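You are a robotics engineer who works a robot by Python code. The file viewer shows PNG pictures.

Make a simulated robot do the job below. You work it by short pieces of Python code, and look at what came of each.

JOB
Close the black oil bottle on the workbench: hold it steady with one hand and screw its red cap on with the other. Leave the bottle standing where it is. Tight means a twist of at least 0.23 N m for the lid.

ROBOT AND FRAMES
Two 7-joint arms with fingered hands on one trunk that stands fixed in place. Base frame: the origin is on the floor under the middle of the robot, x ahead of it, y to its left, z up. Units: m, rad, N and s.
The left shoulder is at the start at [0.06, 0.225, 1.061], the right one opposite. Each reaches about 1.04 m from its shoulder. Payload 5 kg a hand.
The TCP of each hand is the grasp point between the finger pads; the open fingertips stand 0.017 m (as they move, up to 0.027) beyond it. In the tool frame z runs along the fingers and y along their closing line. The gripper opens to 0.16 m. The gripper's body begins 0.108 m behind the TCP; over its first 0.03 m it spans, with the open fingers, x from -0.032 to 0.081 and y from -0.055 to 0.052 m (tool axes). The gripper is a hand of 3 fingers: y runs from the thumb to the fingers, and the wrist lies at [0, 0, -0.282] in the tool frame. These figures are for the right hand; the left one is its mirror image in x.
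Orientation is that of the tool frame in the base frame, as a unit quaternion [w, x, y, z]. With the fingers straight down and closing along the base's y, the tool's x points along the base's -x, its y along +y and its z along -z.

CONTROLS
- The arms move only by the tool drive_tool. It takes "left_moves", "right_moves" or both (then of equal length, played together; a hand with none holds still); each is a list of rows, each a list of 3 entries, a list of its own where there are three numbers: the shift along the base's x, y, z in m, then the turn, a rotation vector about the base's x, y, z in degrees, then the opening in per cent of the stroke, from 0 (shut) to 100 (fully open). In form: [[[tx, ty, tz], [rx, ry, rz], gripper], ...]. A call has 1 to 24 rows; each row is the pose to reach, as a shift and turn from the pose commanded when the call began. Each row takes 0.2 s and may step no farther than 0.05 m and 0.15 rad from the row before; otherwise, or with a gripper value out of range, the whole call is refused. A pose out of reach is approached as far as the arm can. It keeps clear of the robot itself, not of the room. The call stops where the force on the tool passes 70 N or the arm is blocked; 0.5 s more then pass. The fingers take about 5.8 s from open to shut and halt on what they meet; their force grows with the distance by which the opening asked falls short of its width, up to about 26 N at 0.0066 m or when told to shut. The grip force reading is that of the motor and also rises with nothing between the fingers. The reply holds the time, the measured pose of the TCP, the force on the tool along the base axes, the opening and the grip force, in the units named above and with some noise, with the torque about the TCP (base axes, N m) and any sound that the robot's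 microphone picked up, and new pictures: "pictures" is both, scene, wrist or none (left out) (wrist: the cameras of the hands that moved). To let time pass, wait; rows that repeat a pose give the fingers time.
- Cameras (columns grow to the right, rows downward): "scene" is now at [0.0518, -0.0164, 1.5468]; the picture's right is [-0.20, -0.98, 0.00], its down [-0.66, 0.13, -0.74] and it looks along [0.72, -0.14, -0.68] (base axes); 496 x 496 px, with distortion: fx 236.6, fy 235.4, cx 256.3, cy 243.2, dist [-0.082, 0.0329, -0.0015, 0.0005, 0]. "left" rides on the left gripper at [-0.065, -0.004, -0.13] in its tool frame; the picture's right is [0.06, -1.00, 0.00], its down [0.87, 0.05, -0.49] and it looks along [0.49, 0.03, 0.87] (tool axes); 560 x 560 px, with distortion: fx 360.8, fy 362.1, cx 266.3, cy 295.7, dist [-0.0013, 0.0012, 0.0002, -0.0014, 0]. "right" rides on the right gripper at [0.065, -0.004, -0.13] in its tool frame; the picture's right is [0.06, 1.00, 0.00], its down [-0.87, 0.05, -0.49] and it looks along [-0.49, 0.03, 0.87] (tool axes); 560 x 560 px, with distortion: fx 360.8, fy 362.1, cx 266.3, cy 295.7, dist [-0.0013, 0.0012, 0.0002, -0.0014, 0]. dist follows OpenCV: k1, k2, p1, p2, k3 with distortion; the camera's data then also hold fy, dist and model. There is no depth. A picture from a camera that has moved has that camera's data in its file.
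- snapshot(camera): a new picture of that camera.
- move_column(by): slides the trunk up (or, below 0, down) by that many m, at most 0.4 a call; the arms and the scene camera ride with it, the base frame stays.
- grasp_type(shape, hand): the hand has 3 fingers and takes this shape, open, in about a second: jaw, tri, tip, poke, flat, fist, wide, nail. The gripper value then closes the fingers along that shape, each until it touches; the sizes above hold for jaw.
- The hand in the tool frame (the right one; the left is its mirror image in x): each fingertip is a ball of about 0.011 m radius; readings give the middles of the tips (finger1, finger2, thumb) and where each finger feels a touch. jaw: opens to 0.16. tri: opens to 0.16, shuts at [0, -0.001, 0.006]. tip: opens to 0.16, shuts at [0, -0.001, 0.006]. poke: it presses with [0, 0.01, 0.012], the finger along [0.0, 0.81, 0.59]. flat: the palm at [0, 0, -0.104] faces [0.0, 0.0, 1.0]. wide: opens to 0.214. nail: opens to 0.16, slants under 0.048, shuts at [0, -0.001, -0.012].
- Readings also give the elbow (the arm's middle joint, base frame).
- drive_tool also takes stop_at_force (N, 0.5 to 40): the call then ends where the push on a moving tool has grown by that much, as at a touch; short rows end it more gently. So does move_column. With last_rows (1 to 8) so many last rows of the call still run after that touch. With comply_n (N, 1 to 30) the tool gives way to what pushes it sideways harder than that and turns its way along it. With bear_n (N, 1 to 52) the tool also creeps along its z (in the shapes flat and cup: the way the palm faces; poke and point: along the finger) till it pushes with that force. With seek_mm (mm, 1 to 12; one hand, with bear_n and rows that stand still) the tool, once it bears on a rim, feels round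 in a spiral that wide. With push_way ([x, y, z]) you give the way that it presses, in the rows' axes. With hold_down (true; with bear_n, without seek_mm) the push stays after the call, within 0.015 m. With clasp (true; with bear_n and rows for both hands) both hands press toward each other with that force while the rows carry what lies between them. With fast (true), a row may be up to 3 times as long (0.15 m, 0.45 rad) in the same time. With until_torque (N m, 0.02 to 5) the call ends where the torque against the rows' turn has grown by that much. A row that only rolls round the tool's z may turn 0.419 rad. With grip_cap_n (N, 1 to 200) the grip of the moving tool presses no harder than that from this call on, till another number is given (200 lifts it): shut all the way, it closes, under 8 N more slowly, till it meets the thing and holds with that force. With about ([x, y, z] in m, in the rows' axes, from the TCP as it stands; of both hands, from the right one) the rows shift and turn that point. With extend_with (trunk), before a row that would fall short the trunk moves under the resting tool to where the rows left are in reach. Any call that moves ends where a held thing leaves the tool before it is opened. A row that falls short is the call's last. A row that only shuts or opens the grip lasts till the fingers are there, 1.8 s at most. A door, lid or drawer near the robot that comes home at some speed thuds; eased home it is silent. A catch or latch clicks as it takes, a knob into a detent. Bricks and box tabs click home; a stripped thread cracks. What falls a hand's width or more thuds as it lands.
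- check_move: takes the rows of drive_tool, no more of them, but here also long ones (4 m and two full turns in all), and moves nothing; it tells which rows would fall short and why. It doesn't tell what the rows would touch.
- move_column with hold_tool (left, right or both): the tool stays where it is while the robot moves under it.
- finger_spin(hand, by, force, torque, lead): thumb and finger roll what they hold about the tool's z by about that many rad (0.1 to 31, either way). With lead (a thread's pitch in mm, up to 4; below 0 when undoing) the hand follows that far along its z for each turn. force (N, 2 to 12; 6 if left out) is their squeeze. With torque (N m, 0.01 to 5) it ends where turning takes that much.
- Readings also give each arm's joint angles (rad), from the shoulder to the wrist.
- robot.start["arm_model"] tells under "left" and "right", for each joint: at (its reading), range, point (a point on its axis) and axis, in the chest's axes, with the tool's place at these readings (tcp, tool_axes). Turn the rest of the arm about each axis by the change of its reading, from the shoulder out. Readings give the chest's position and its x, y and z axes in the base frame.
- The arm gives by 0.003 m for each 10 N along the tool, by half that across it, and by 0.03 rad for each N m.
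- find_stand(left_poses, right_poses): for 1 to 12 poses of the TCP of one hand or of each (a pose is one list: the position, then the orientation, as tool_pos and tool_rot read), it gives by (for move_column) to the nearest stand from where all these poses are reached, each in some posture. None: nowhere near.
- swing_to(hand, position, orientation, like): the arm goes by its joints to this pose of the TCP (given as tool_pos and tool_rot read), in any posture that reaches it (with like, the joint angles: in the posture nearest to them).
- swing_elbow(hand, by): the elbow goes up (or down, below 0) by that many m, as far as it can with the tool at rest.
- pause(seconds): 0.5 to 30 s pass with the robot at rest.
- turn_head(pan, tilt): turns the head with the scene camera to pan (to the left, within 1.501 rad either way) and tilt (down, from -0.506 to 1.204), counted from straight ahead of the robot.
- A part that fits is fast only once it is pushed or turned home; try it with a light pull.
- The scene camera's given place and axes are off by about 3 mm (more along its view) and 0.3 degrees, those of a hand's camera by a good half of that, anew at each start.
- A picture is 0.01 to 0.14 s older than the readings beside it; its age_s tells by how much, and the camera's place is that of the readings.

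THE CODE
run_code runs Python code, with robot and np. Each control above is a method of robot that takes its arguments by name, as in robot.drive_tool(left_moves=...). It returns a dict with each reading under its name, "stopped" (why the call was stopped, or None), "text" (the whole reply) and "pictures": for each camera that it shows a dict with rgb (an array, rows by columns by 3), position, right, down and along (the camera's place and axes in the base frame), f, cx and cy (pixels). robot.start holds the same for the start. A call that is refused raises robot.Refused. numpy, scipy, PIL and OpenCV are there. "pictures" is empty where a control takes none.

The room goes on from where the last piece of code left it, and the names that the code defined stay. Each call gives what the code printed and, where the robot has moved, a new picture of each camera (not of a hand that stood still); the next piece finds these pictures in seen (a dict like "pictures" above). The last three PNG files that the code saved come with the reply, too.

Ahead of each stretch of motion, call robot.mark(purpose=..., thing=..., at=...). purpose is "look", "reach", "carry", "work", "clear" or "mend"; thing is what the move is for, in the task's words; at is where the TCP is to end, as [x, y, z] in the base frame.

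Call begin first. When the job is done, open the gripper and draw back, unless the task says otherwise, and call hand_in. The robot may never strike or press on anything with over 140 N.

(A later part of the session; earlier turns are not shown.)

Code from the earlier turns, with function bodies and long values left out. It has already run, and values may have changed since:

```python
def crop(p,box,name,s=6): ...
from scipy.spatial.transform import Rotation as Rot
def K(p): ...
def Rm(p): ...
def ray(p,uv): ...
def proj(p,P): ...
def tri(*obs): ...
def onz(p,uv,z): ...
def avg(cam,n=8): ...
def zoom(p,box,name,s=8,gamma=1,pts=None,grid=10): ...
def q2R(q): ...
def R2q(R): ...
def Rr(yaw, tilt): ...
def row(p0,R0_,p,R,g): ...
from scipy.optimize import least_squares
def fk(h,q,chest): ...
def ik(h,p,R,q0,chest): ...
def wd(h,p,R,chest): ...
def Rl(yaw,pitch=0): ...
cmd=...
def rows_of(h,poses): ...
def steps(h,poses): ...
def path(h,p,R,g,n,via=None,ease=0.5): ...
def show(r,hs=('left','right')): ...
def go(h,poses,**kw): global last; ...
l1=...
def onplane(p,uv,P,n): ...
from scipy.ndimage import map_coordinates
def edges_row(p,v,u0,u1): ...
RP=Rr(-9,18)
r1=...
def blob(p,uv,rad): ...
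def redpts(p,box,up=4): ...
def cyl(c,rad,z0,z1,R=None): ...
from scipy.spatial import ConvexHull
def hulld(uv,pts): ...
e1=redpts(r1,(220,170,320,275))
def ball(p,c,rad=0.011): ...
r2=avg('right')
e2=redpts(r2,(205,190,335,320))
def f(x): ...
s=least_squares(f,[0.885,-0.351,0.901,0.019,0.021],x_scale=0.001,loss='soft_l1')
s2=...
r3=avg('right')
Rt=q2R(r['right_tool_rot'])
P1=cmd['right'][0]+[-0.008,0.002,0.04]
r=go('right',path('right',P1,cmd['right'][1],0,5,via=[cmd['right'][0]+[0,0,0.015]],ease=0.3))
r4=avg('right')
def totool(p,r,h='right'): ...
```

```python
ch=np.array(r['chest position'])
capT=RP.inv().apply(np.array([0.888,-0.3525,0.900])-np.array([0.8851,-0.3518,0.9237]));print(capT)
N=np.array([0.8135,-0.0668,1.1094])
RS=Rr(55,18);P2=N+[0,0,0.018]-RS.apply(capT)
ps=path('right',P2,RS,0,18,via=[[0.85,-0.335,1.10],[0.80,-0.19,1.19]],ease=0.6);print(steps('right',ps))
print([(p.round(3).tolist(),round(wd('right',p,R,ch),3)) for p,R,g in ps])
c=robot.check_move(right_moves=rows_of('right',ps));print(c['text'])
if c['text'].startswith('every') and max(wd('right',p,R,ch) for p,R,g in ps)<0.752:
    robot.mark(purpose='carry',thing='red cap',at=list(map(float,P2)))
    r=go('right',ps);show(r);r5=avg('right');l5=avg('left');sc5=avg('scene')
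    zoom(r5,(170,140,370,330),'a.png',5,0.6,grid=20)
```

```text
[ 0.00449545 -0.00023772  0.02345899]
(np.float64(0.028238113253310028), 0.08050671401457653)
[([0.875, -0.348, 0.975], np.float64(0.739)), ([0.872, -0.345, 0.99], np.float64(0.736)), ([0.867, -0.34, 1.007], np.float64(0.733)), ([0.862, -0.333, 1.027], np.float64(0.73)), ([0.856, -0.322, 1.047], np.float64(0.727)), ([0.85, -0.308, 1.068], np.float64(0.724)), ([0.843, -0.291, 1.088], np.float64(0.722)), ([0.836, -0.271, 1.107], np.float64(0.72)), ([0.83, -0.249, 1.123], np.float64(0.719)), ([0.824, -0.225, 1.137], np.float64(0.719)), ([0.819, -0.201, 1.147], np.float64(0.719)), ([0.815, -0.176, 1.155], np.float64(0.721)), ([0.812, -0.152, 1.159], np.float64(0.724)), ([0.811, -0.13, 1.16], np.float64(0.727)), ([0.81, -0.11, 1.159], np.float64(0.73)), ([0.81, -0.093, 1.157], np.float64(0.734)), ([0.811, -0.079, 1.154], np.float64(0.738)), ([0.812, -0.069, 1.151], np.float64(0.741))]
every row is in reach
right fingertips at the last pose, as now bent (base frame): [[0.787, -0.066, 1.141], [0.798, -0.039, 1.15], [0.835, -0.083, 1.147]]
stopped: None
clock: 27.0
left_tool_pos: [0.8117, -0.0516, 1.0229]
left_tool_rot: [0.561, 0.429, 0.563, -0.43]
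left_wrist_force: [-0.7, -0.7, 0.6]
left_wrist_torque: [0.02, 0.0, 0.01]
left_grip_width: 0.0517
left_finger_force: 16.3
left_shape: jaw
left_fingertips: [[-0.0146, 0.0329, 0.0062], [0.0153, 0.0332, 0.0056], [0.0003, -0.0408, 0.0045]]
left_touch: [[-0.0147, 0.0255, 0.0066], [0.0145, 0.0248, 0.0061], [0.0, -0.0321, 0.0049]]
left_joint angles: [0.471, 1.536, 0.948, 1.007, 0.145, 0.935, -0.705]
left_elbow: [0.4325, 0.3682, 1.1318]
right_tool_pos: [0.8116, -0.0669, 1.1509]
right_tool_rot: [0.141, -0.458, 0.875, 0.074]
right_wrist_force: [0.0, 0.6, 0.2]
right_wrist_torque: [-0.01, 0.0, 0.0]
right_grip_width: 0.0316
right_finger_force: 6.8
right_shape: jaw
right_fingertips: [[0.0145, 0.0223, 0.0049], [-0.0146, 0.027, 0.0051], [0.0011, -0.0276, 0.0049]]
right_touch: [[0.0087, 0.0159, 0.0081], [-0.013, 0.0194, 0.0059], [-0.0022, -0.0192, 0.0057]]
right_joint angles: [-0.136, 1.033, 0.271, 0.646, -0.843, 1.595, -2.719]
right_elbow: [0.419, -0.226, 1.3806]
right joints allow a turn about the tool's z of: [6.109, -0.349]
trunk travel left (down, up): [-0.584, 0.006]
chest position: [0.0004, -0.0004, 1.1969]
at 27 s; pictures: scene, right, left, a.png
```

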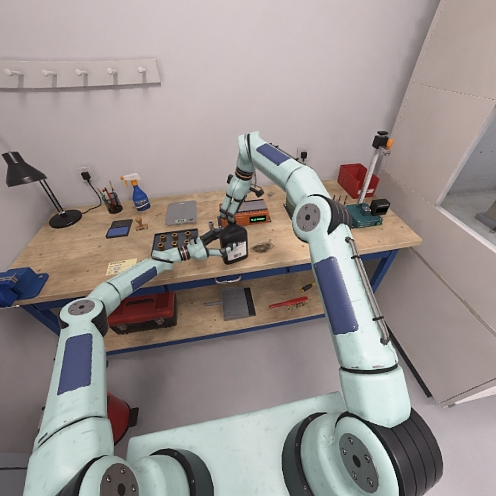

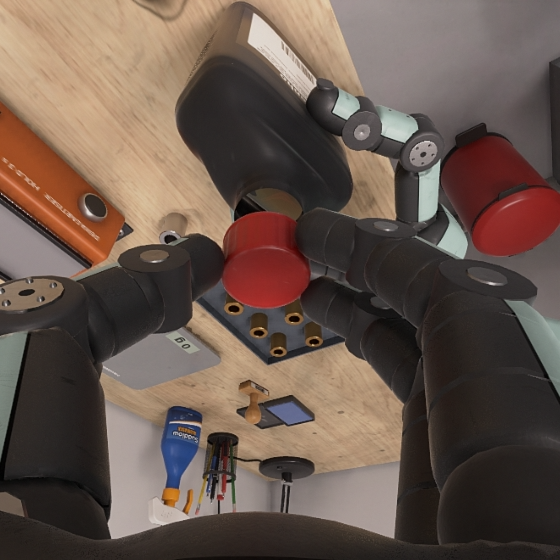

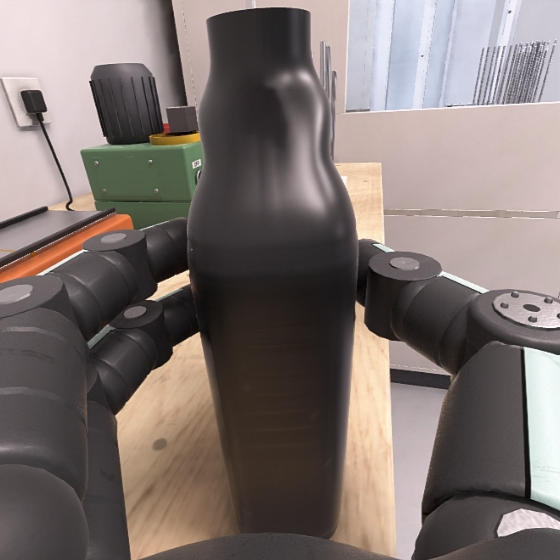

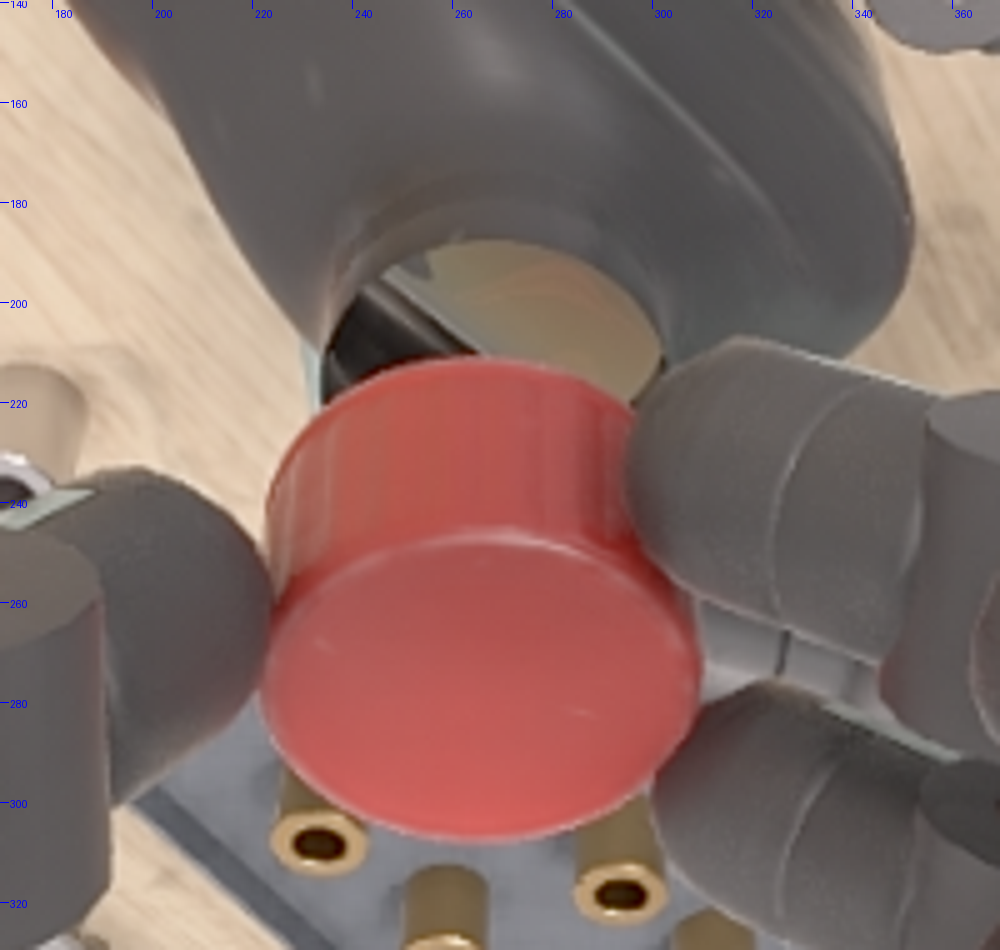

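```python
def refine(p,uv,rng=2.5,keep=None,n=140):
    H=ConvexHull(uv);V=uv[H.vertices];V=np.vstack([V,V[:1]]);L=np.r_[0,np.cumsum(np.linalg.norm(np.diff(V,axis=0),axis=1))]
    img=np.asarray(p['rgb'],float);out=[];ts=np.arange(-rng,rng+.01,.25)
    for l in np.linspace(0,L[-1],n,endpoint=False):
        i=np.searchsorted(L,l,'right')-1;d=V[i+1]-V[i];c=V[i]+d*(l-L[i])/(L[i+1]-L[i]);d/=np.linalg.norm(d);nn=np.array([d[1],-d[0]])
        if keep and not keep(*c):continue
        Q=c+np.outer(ts,nn);v=np.array([map_coordinates(img[...,k],[Q[:,1],Q[:,0]],order=1) for k in range(3)]).T
        a,b=v[:3].mean(0),v[-3:].mean(0)
        if np.linalg.norm(a-b)<12:continue
        t=np.clip((v-b)@(a-b)/((a-b)@(a-b)),0,1);out.append(c+nn*(-rng-.125+.25*t.sum()))
    return np.array(out)
def capmodel(c,R=None,rad=None,h=None):
    rad=rad or CR;h=h or CH
    return np.vstack([cyl(c,rad,0,h-0.001,R),cyl(c,rad-0.001,h-0.0005,h,R)])
x=[0.8874,-0.3511,0.0187,0.021]
for it in range(3):
    e=refine(r2,proj(r2,capmodel(np.r_[x[:2],0.8995],None,x[2],x[3])))
    o=least_squares(lambda x:hulld(proj(r2,capmodel(np.r_[x[:2],0.8995],None,x[2],x[3])),e),x,x_scale=0.001,loss='soft_l1',f_scale=.3);x=o.x
print(x.round(4),np.std(o.fun));CR,CH=x[2:]
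def fitcap(p,c0,keep=None):
    x=np.r_[c0,0,0];M=lambda x:capmodel(x[:3],Rot.from_rotvec([x[3],x[4],0]))
    for rng in (5,3,2.5,2.5):
        e=refine(p,proj(p,M(x)),rng,keep)
        o=least_squares(lambda x:hulld(proj(p,M(x)),e),x,x_scale=[.001]*3+[.03]*2,loss='soft_l1',f_scale=.3);x=o.x
    print('cap',x[:3].round(4),'tilt',np.degrees(x[3:]).round(1),np.std(o.fun).round(2),len(e));return x,e
keep=lambda u,v: not((u>292 and v<258) or (u>297 and v>279) or (u<230 and 246<v<275))
fitcap(r2,[0.8877,-0.3511,0.8995]);fitcap(r2,[0.8877,-0.3511,0.8995],keep);fitcap(r1,[0.8877,-0.3511,0.8995])
fitcap(r3,[0.888,-0.352,0.8995],keep);fitcap(r4,[0.881,-0.3495,0.9405],keep)
xc,e=fitcap(r5,np.array(r['right_tool_pos'])+q2R(r['right_tool_rot']).apply(capT),keep)
rim=np.array([(234.2,217),(235.6,207),(239.5,200),(246.5,193),(255,189),(267,187.2),(279,188.6),(290,194.2),(297.5,202),(302,211.5)])
o=least_squares(lambda x:hulld(proj(r5,cyl(x,0.0168,0,1e-5)),rim),N,x_scale=.001);print('neck r fixed',o.x.round(4),np.std(o.fun))
for z in (1.108,1.1094,1.111):
    o=least_squares(lambda x:hulld(proj(r5,cyl(np.r_[x[:2],z],x[2],0,1e-5)),rim),[*N[:2],0.017],x_scale=.001);print('neck z',z,o.x.round(4),np.std(o.fun))
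print(tri((r5,proj(r5,np.r_[o.x[:2],z])[0]),(l1,(262.3,114.6)),(l5,(257.8,16.5))))
zoom(r5,(200,170,340,320),'a.png',7,0.6,pts=np.vstack([proj(r5,capmodel(xc[:3],Rot.from_rotvec([*xc[3:],0])))[:180],proj(r5,cyl(np.r_[o.x[:2],z],o.x[2],0,0))]),grid=20)
```

```text
[ 0.8878 -0.351   0.0187  0.0214] 0.43670826566894444
cap [ 0.8875 -0.351   0.8997] tilt [0.2 0.9] 0.42 140
cap [ 0.8884 -0.3515  0.899 ] tilt [-1.1 -1.2] 0.31 92
cap [ 0.8864 -0.3509  0.9013] tilt [0.5 0.5] 0.41 140
cap [ 0.8885 -0.3523  0.8999] tilt [-1.3  0.2] 0.36 95
cap [ 0.8791 -0.35    0.9403] tilt [-2.2 -0.6] 0.36 96
cap [ 0.8149 -0.0654  1.1266] tilt [ 0.2 -2.5] 0.43 97
neck r fixed [ 0.8136 -0.0648  1.1048] 0.1836924003597186
neck z 1.108 [ 0.8124 -0.0667  0.0164] 0.18369481603479249
neck z 1.1094 [ 0.8119 -0.0675  0.0163] 0.18369589089262792
neck z 1.111 [ 0.8112 -0.0685  0.0161] 0.18369714541716248
(array([ 0.8138, -0.0665,  1.1091]), [0.0017, 0.0015, 0.0002])
at 27 s; pictures: a.png
```

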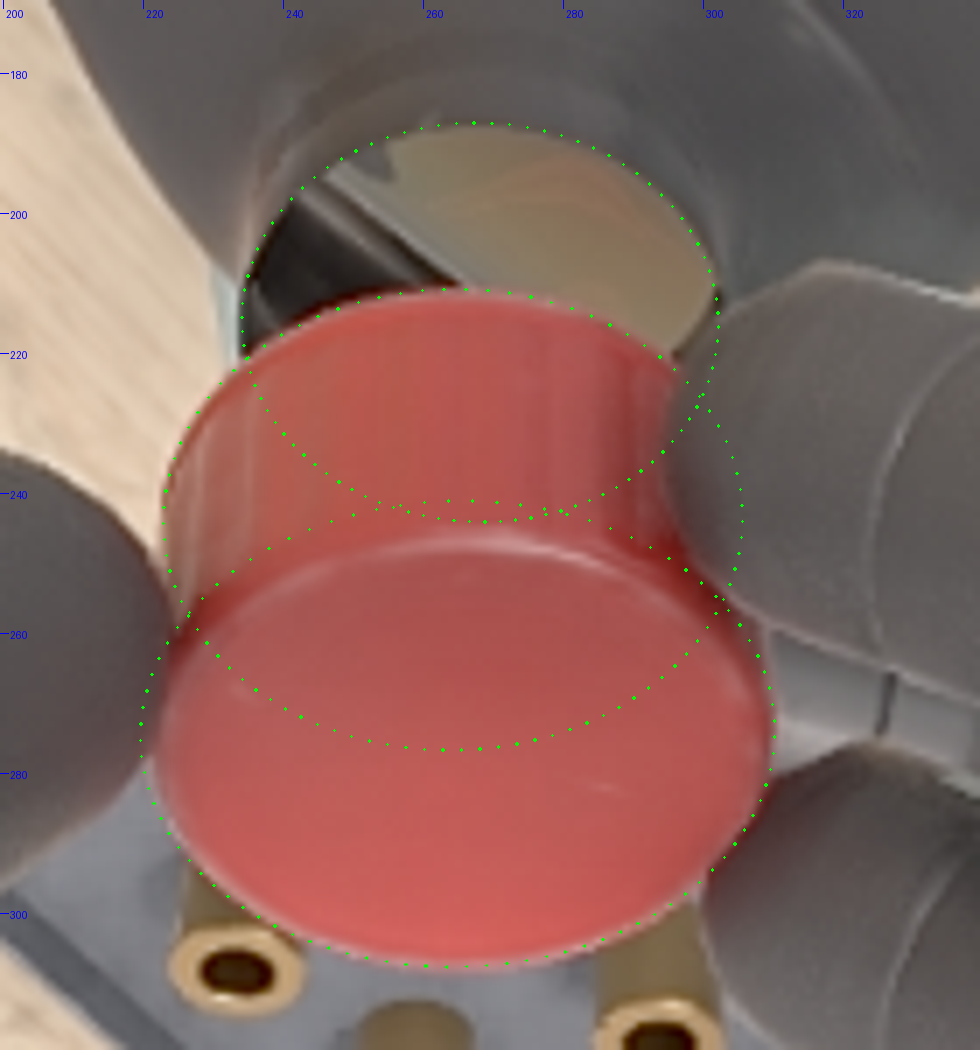

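```python
pm=np.array(r['right_tool_pos']);Rmeas=q2R(r['right_tool_rot'])
capT=Rmeas.inv().apply(np.array([0.8146,-0.0658,1.127])-pm);print(capT,cmd['right'][0]-pm)
cmd['right'][0]=0.5*(cmd['right'][0]+pm)
RS=Rot.from_rotvec([0.7,1.6,0],degrees=True)*cmd['right'][1]
Nr=np.array([0.8123,-0.0671,1.109])
P3=Nr+[0,0,0.0015]-RS.apply(capT)
robot.mark(purpose='carry',thing='red cap',at=list(map(float,P3)))
r=go('right',path('right',P3,RS,0,5,via=[P3+[0,0,0.008]],ease=0.6),stop_at_force=3);show(r);r6=avg('right');l6=avg('left')
zoom(r6,(200,170,340,320),'a.png',7,0.6,grid=20);zoom(l6,(180,0,340,80),'b.png',7,0.6)
```

```text
[ 0.00503055 -0.00184666  0.02350965] [-4.32158098e-07 -2.19964293e-03  2.00000000e-04]
stopped: stopped in row 4 (right hand): the force on the tool changed by as much as was asked; the commanded pose now lies on the row's line, as far along as the tool got
clock: 28.2
left_tool_pos: [0.8116, -0.0517, 1.0229]
left_tool_rot: [0.56, 0.43, 0.562, -0.431]
left_wrist_force: [-0.7, -0.7, 0.6]
left_wrist_torque: [-0.01, -0.03, 0.02]
left_grip_width: 0.0517
left_finger_force: 16.1
left_shape: jaw
left_fingertips: [[-0.0146, 0.0329, 0.0062], [0.0153, 0.0332, 0.0056], [0.0003, -0.0408, 0.0045]]
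left_touch: [[-0.0152, 0.0259, 0.0067], [0.0147, 0.0247, 0.0073], [0.0007, -0.0314, 0.0043]]
left_joint angles: [0.471, 1.536, 0.948, 1.005, 0.145, 0.935, -0.705]
left_elbow: [0.4325, 0.3682, 1.1318]
right_tool_pos: [0.8105, -0.0675, 1.1464]
right_tool_rot: [0.137, -0.456, 0.876, 0.078]
right_wrist_force: [0.2, 0.5, -0.8]
right_wrist_torque: [0.01, 0.02, -0.03]
right_grip_width: 0.0316
right_finger_force: 8.3
right_shape: jaw
right_fingertips: [[0.0153, 0.0211, 0.0056], [-0.0146, 0.027, 0.0051], [-0.0001, -0.0277, 0.0047]]
right_touch: [[0.0089, 0.0159, 0.0082], [-0.0115, 0.0184, 0.0056], [-0.0022, -0.0182, 0.0051]]
right_joint angles: [-0.133, 1.038, 0.271, 0.646, -0.838, 1.597, -2.721]
right_elbow: [0.4191, -0.231, 1.3793]
right joints allow a turn about the tool's z of: [6.109, -0.349]
trunk travel left (down, up): [-0.584, 0.006]
chest position: [0.0004, -0.0004, 1.1969]
stopped in row 4 (right hand): the force on the tool changed by as much as was asked; the commanded pose now lies on the row's line, as far along as the tool got
at 28 s; pictures: scene, right, a.png, b.png
```

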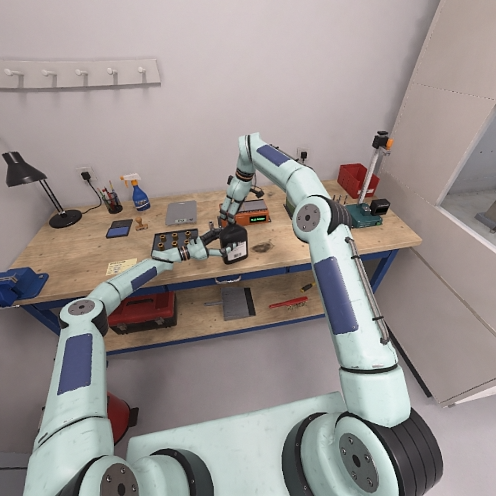

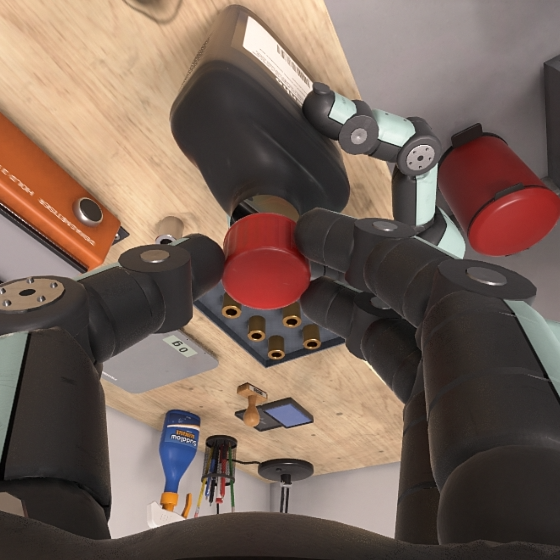

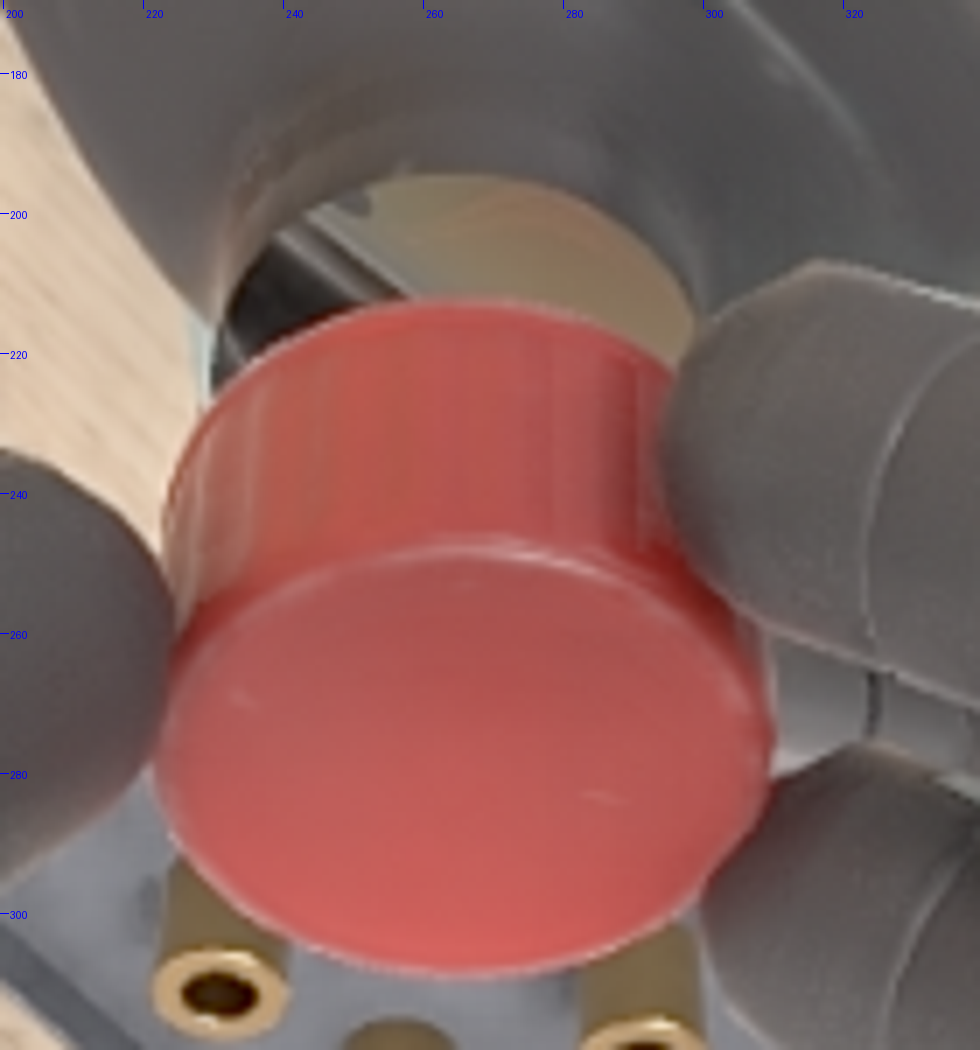

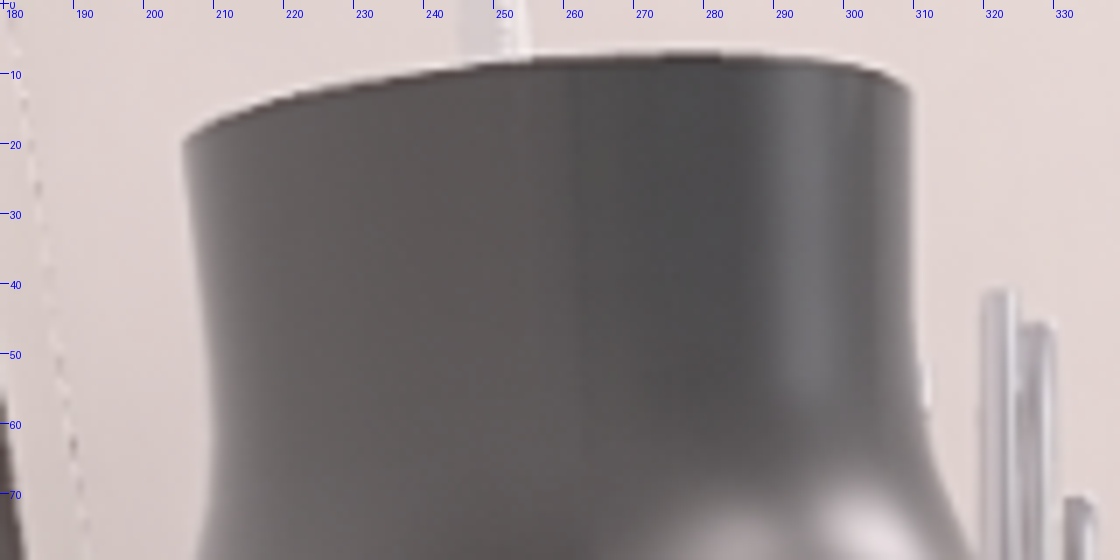

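```python
xc,e=fitcap(r6,np.array(r['right_tool_pos'])+q2R(r['right_tool_rot']).apply(capT),keep)
r=go('right',path('right',P3,RS,0,7,via=[P3+[0,0,0.006]],ease=0.3),stop_at_force=4);show(r);r6=avg('right');l6=avg('left')
xc,e=fitcap(r6,np.array(r['right_tool_pos'])+q2R(r['right_tool_rot']).apply(capT),keep)
zoom(r6,(200,170,340,320),'a.png',7,0.6,grid=20);zoom(l6,(180,0,340,80),'b.png',7,0.6)
```

```text
cap [ 0.8125 -0.0657  1.1237] tilt [-0.3 -0.1] 0.45 95
stopped: stopped in row 3 (right hand): the force on the tool changed by as much as was asked; the commanded pose now lies on the row's line, as far along as the tool got
clock: 29.4
left_tool_pos: [0.8115, -0.0516, 1.0229]
left_tool_rot: [0.561, 0.43, 0.562, -0.431]
left_wrist_force: [-0.5, -0.3, 0.4]
left_wrist_torque: [0.01, -0.03, -0.03]
left_grip_width: 0.0517
left_finger_force: 16.0
left_shape: jaw
left_fingertips: [[-0.0146, 0.0329, 0.0062], [0.0153, 0.0332, 0.0056], [0.0003, -0.0408, 0.0045]]
left_touch: [[-0.015, 0.025, 0.0073], [0.0149, 0.0247, 0.0076], [0.0, -0.0319, 0.0051]]
left_joint angles: [0.471, 1.536, 0.948, 1.005, 0.145, 0.937, -0.705]
left_elbow: [0.4325, 0.3682, 1.1318]
right_tool_pos: [0.81, -0.0677, 1.1459]
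right_tool_rot: [0.133, -0.456, 0.876, 0.079]
right_wrist_force: [0.4, -1.0, 1.7]
right_wrist_torque: [-0.02, -0.01, -0.03]
right_grip_width: 0.0313
right_finger_force: 10.3
right_shape: jaw
right_fingertips: [[0.0153, 0.0211, 0.0056], [-0.0146, 0.027, 0.0051], [-0.0001, -0.0269, 0.0044]]
right_touch: [[0.0092, 0.0151, 0.0082], [-0.013, 0.0203, 0.0061], [-0.0021, -0.0178, 0.0047]]
right_joint angles: [-0.134, 1.045, 0.267, 0.628, -0.84, 1.618, -2.733]
right_elbow: [0.4162, -0.2272, 1.3732]
right joints allow a turn about the tool's z of: [6.109, -0.175]
trunk travel left (down, up): [-0.584, 0.006]
chest position: [0.0004, -0.0004, 1.1969]
stopped in row 3 (right hand): the force on the tool changed by as much as was asked; the commanded pose now lies on the row's line, as far along as the tool got
cap [ 0.8119 -0.0659  1.1231] tilt [-0.9 -0.3] 0.46 95
at 29 s; pictures: scene, a.png, b.png
```

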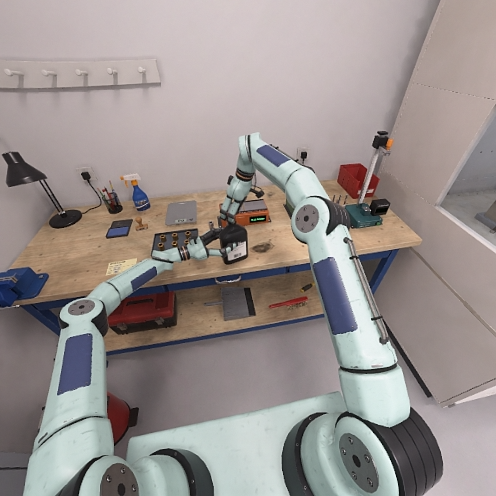

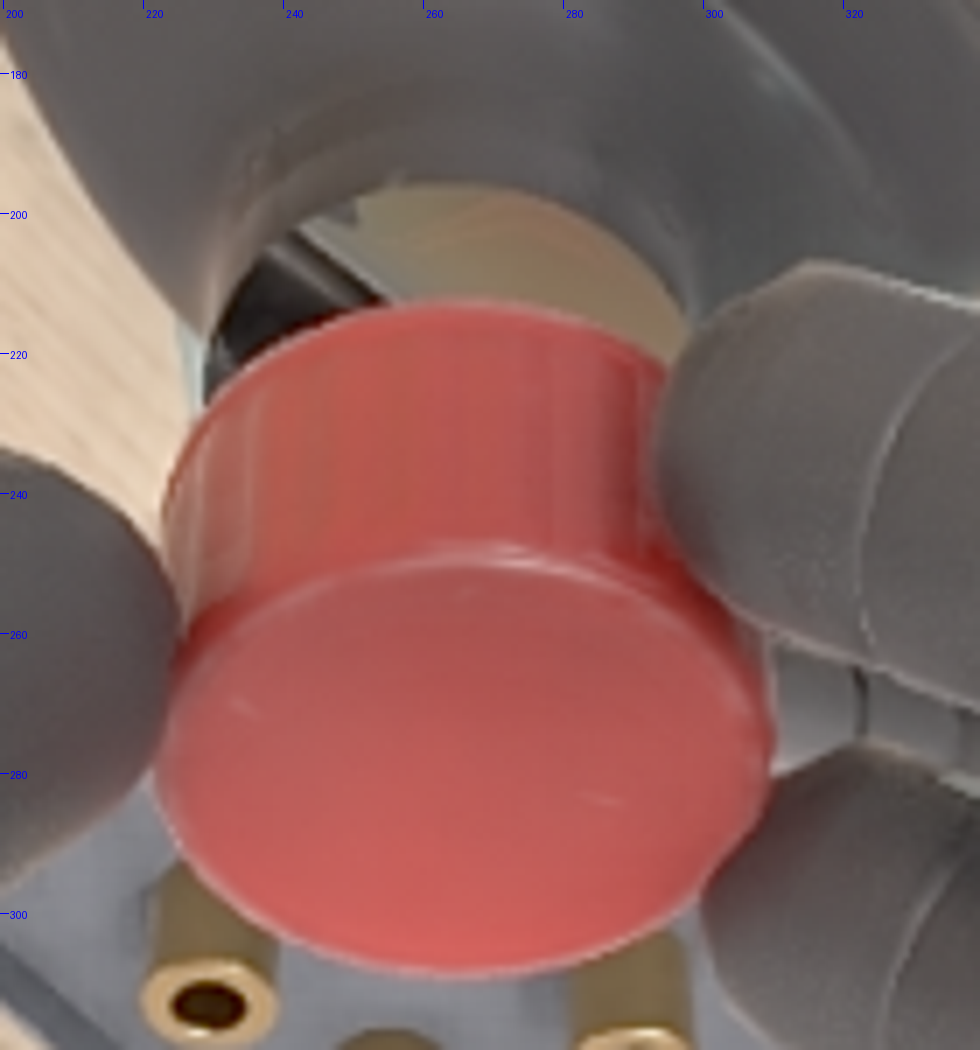

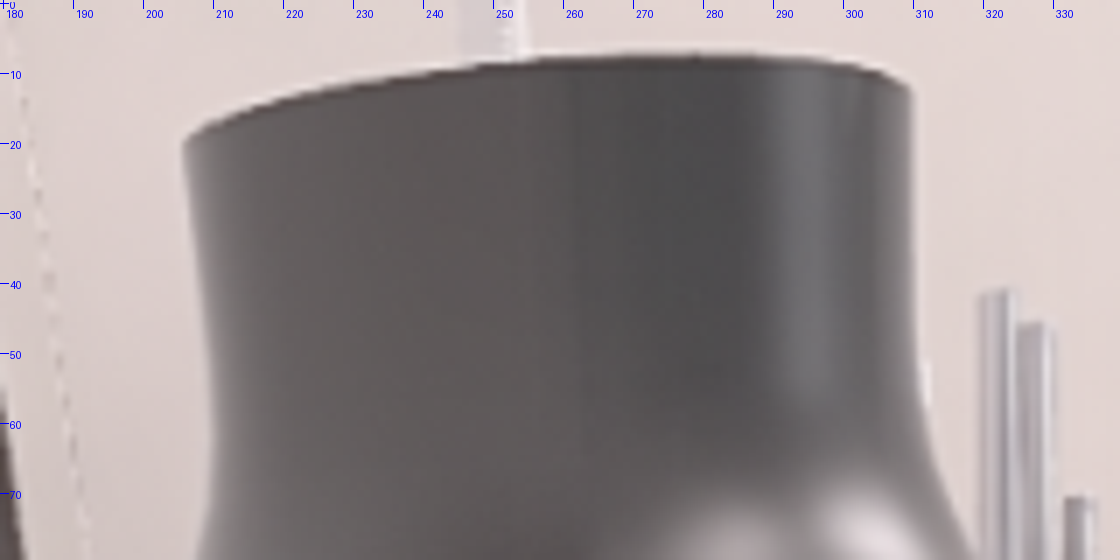

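```python
s_=robot.snapshot(camera='right');print(s_.keys());print(s_['text'])
def ft(n=20):
    a=[robot.snapshot(camera='scene') for i in range(n)]
    if 'right_wrist_force' not in a[0]: return
    for k in ('right_wrist_force','right_wrist_torque','left_wrist_force','left_wrist_torque'):
        v=np.array([x[k] for x in a]);print(k,v.mean(0).round(3),v.std(0).round(3))
ft()
rim=np.array([(229,222),(231,215),(237,206.5),(244,200.8),(253,196.8),(263,195.7),(275,197.3),(286,202.5),(293.5,209.5),(297.8,216)])
for z in (1.106,1.109):
    o=least_squares(lambda x:hulld(proj(r6,cyl(np.r_[x[:2],z],x[2],0,1e-5)),rim),[*N[:2],0.017],x_scale=.001);print('neck z',z,o.x.round(4),np.std(o.fun))
sc6=avg('scene');zoom(sc6,(195,180,275,270),'a.png',11,0.6)
```

```text
dict_keys(['stopped', 'text', 'taken', 'pictures'])
taken
neck z 1.106 [ 0.8128 -0.0649  0.017 ] 0.21722180806895314
neck z 1.109 [ 0.8117 -0.0668  0.0167] 0.2172218081029746
at 29 s; pictures: a.png
```

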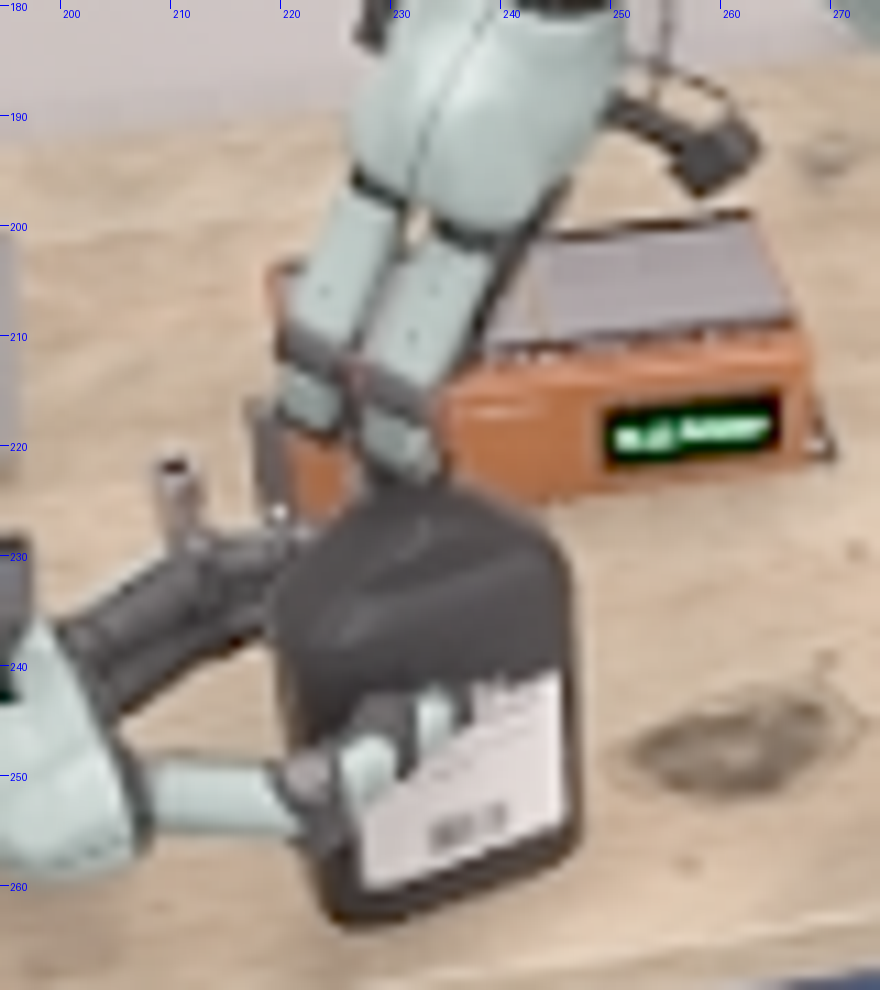

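```python
robot.mark(purpose='work',thing='red cap',at=list(map(float,P3)))
r=go('right',[(cmd['right'][0],cmd['right'][1],0)]*5,bear_n=5,seek_mm=4,push_way=[0,0,-1]);show(r);r7=avg('right');l7=avg('left')
xc,e=fitcap(r7,np.array(r['right_tool_pos'])+q2R(r['right_tool_rot']).apply(capT),keep)
zoom(r7,(200,170,340,320),'a.png',7,0.6,grid=20);zoom(l7,(180,0,340,80),'b.png',7,0.6)
```

```text
stopped: stopped in row 5 (right hand): it sank and bears again, or is held from two sides; the commanded pose is now the measured one
clock: 34.7
left_tool_pos: [0.8115, -0.0514, 1.0229]
left_tool_rot: [0.56, 0.429, 0.562, -0.431]
left_wrist_force: [0.5, 0.2, 0.3]
left_mean force: [-0.12, 0.04, 0.43]
left_wrist_torque: [-0.03, -0.03, -0.02]
left_grip_width: 0.0517
left_finger_force: 15.6
left_shape: jaw
left_fingertips: [[-0.0146, 0.0329, 0.0062], [0.0153, 0.0338, 0.0059], [0.0003, -0.0408, 0.0045]]
left_touch: [[-0.0149, 0.0252, 0.0068], [0.0151, 0.0245, 0.0076], [0.0, -0.0322, 0.005]]
left_joint angles: [0.471, 1.536, 0.948, 1.007, 0.145, 0.935, -0.705]
left_elbow: [0.4325, 0.3682, 1.1318]
right_tool_pos: [0.8093, -0.0701, 1.129]
right_tool_rot: [0.13, -0.455, 0.877, 0.081]
right_wrist_force: [0.9, -1.3, 1.8]
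right_mean force: [0.25, -0.62, 1.91]
right_wrist_torque: [0.0, 0.02, -0.01]
right_grip_width: 0.0318
right_finger_force: 10.1
right_shape: jaw
right_fingertips: [[0.0149, 0.0202, 0.0054], [-0.0146, 0.027, 0.0051], [0.0004, -0.0272, 0.0038]]
right_touch: [[0.0095, 0.0152, 0.0069], [-0.0123, 0.0188, 0.0055], [-0.0018, -0.019, 0.0039]]
right_joint angles: [-0.117, 1.038, 0.271, 0.684, -0.826, 1.564, -2.704]
right_elbow: [0.4201, -0.2364, 1.3741]
right joints allow a turn about the tool's z of: [6.109, -0.349]
the right tool went since the first touch: [-0.0014, -0.0027, -0.0158]
trunk travel left (down, up): [-0.584, 0.006]
chest position: [0.0004, -0.0004, 1.1968]
stopped in row 5 (right hand): it sank and bears again, or is held from two sides; the commanded pose is now the measured one
cap [ 0.8103 -0.0693  1.1081] tilt [ 0.2 -1.4] 0.4 96
at 35 s; pictures: scene, right, a.png, b.png
```

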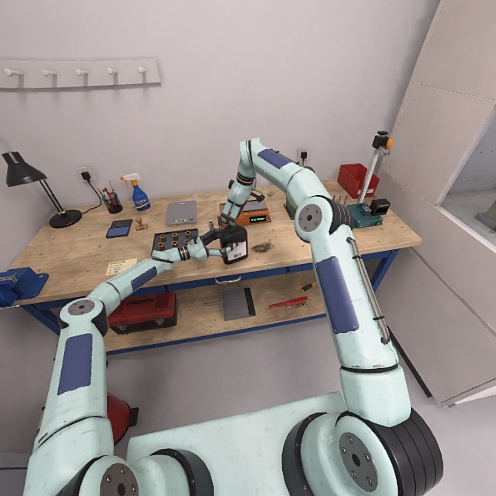

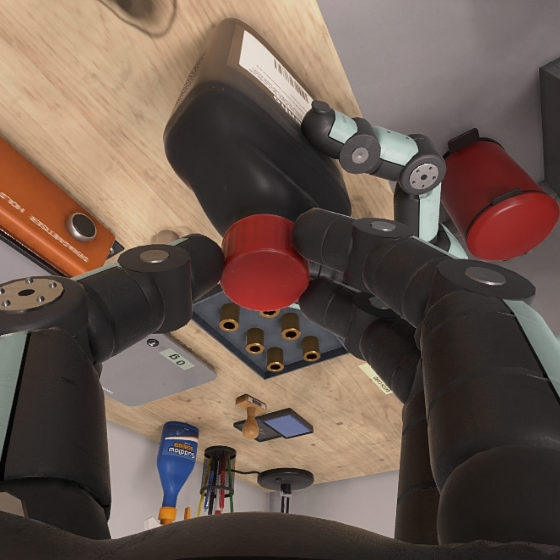

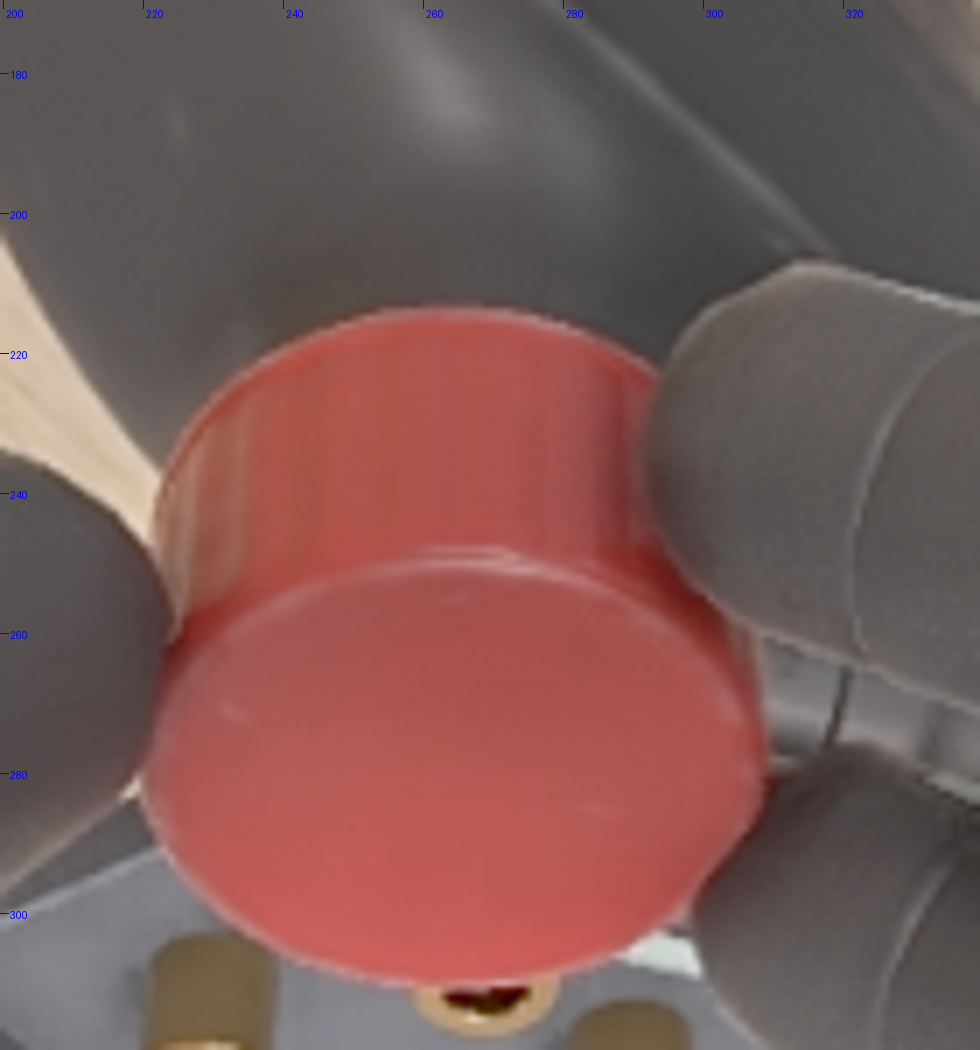

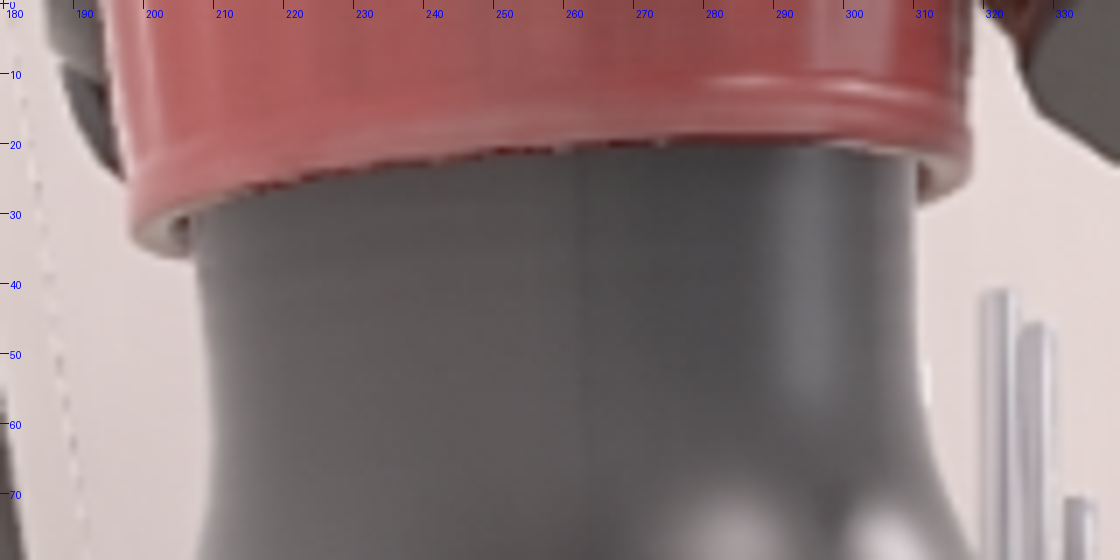

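```python
def capz(p):
    a=np.asarray(p['rgb'],float);red=a[...,0]-a[...,1];o=[]
    for u in (215,235,257,280,300):
        c=red[:70,u-2:u+3].mean(1);lo=np.median(c[-10:]);hi=np.median(c[2:10]);t=(c-lo)/(hi-lo);i=np.where(t>0.5)[0].max();o.append(i+(t[i]-.5)/(t[i]-t[i+1]))
    return np.round(o,1)
print(capz(l7))
AX=np.array([0.8121,-0.0668,0])
def arc(ang,n,g,dz=0,ax=None,ease=0.25,start=None):
    p0,R0_,_=start or cmd['right'];ax=AX if ax is None else ax;out=[]
    for i in range(1,n+1):
        u=i/n;s=(1-ease)*u+ease*(3*u*u-2*u**3);Z=Rot.from_euler('z',ang*s,degrees=True)
        out.append((ax+Z.apply(p0-ax)+[0,0,dz*s],Z*R0_,g))
    return out
ps=arc(-96,14,0);print(steps('right',ps),[round(wd('right',p,R,ch),3) for p,R,g in ps])
c=robot.check_move(right_moves=rows_of('right',ps));print(c['text'])
if c['text'].startswith('every'):
    robot.mark(purpose='work',thing='red cap',at=list(map(float,ps[-1][0])))
    r=go('right',ps,bear_n=3,push_way=[0,0,-1],until_torque=0.25);show(r);r8=avg('right');l8=avg('left');print(capz(l8))
    xc,e=fitcap(r8,np.array(r['right_tool_pos'])+q2R(r['right_tool_rot']).apply(capT),keep)
    zoom(r8,(200,170,340,320),'a.png',7,0.6,grid=20);zoom(l8,(180,0,340,80),'b.png',7,0.6)
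```

```text
[26.  22.4 20.4 19.  19.7]
(np.float64(0.0005809375725537128), 0.13433437974533632) [np.float64(0.732), np.float64(0.725), np.float64(0.72), np.float64(0.715), np.float64(0.711), np.float64(0.708), np.float64(0.708), np.float64(0.709), np.float64(0.712), np.float64(0.716), np.float64(0.721), np.float64(0.727), np.float64(0.734), np.float64(0.74)]
every row is in reach
right fingertips at the last pose, as now bent (base frame): [[0.812, -0.04, 1.12], [0.839, -0.054, 1.128], [0.791, -0.086, 1.125]]
stopped: None
clock: 38.1
left_tool_pos: [0.8137, -0.0516, 1.023]
left_tool_rot: [0.56, 0.429, 0.563, -0.431]
left_wrist_force: [2.7, -1.7, 0.8]
left_wrist_torque: [0.02, 0.06, 0.05]
left_grip_width: 0.0512
left_finger_force: 15.8
left_shape: jaw
left_fingertips: [[-0.0148, 0.034, 0.0074], [0.0153, 0.0338, 0.0059], [-0.0001, -0.0404, 0.0048]]
left_touch: [[-0.0149, 0.0266, 0.007], [0.0149, 0.0256, 0.0069], [0.0, -0.0313, 0.005]]
left_joint angles: [0.468, 1.536, 0.948, 1.004, 0.147, 0.935, -0.703]
left_elbow: [0.4321, 0.3658, 1.1333]
right_tool_pos: [0.8079, -0.0635, 1.1287]
right_tool_rot: [0.148, 0.347, 0.925, -0.042]
right_wrist_force: [-4.3, 3.0, 3.3]
right_wrist_torque: [0.03, -0.02, 0.06]
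right_grip_width: 0.0315
right_finger_force: 10.1
right_shape: jaw
right_fingertips: [[0.0155, 0.0208, 0.0046], [-0.0146, 0.027, 0.0051], [0.0001, -0.0271, 0.0049]]
right_touch: [[0.0086, 0.0148, 0.0072], [-0.0129, 0.0201, 0.0054], [-0.001, -0.0183, 0.0036]]
right_joint angles: [-0.442, 1.108, -0.208, 0.665, -0.88, 1.587, -0.923]
right_elbow: [0.4059, -0.1302, 1.3829]
right joints allow a turn about the tool's z of: [4.189, -2.094]
trunk travel left (down, up): [-0.584, 0.006]
chest position: [0.0002, -0.0004, 1.197]
[34.1 21.9 26.  23.6 24.3]
cap [ 0.8082 -0.0629  1.1083] tilt [1.8 1.8] 0.61 92
at 38 s; pictures: scene, right, left, a.png, b.png
```

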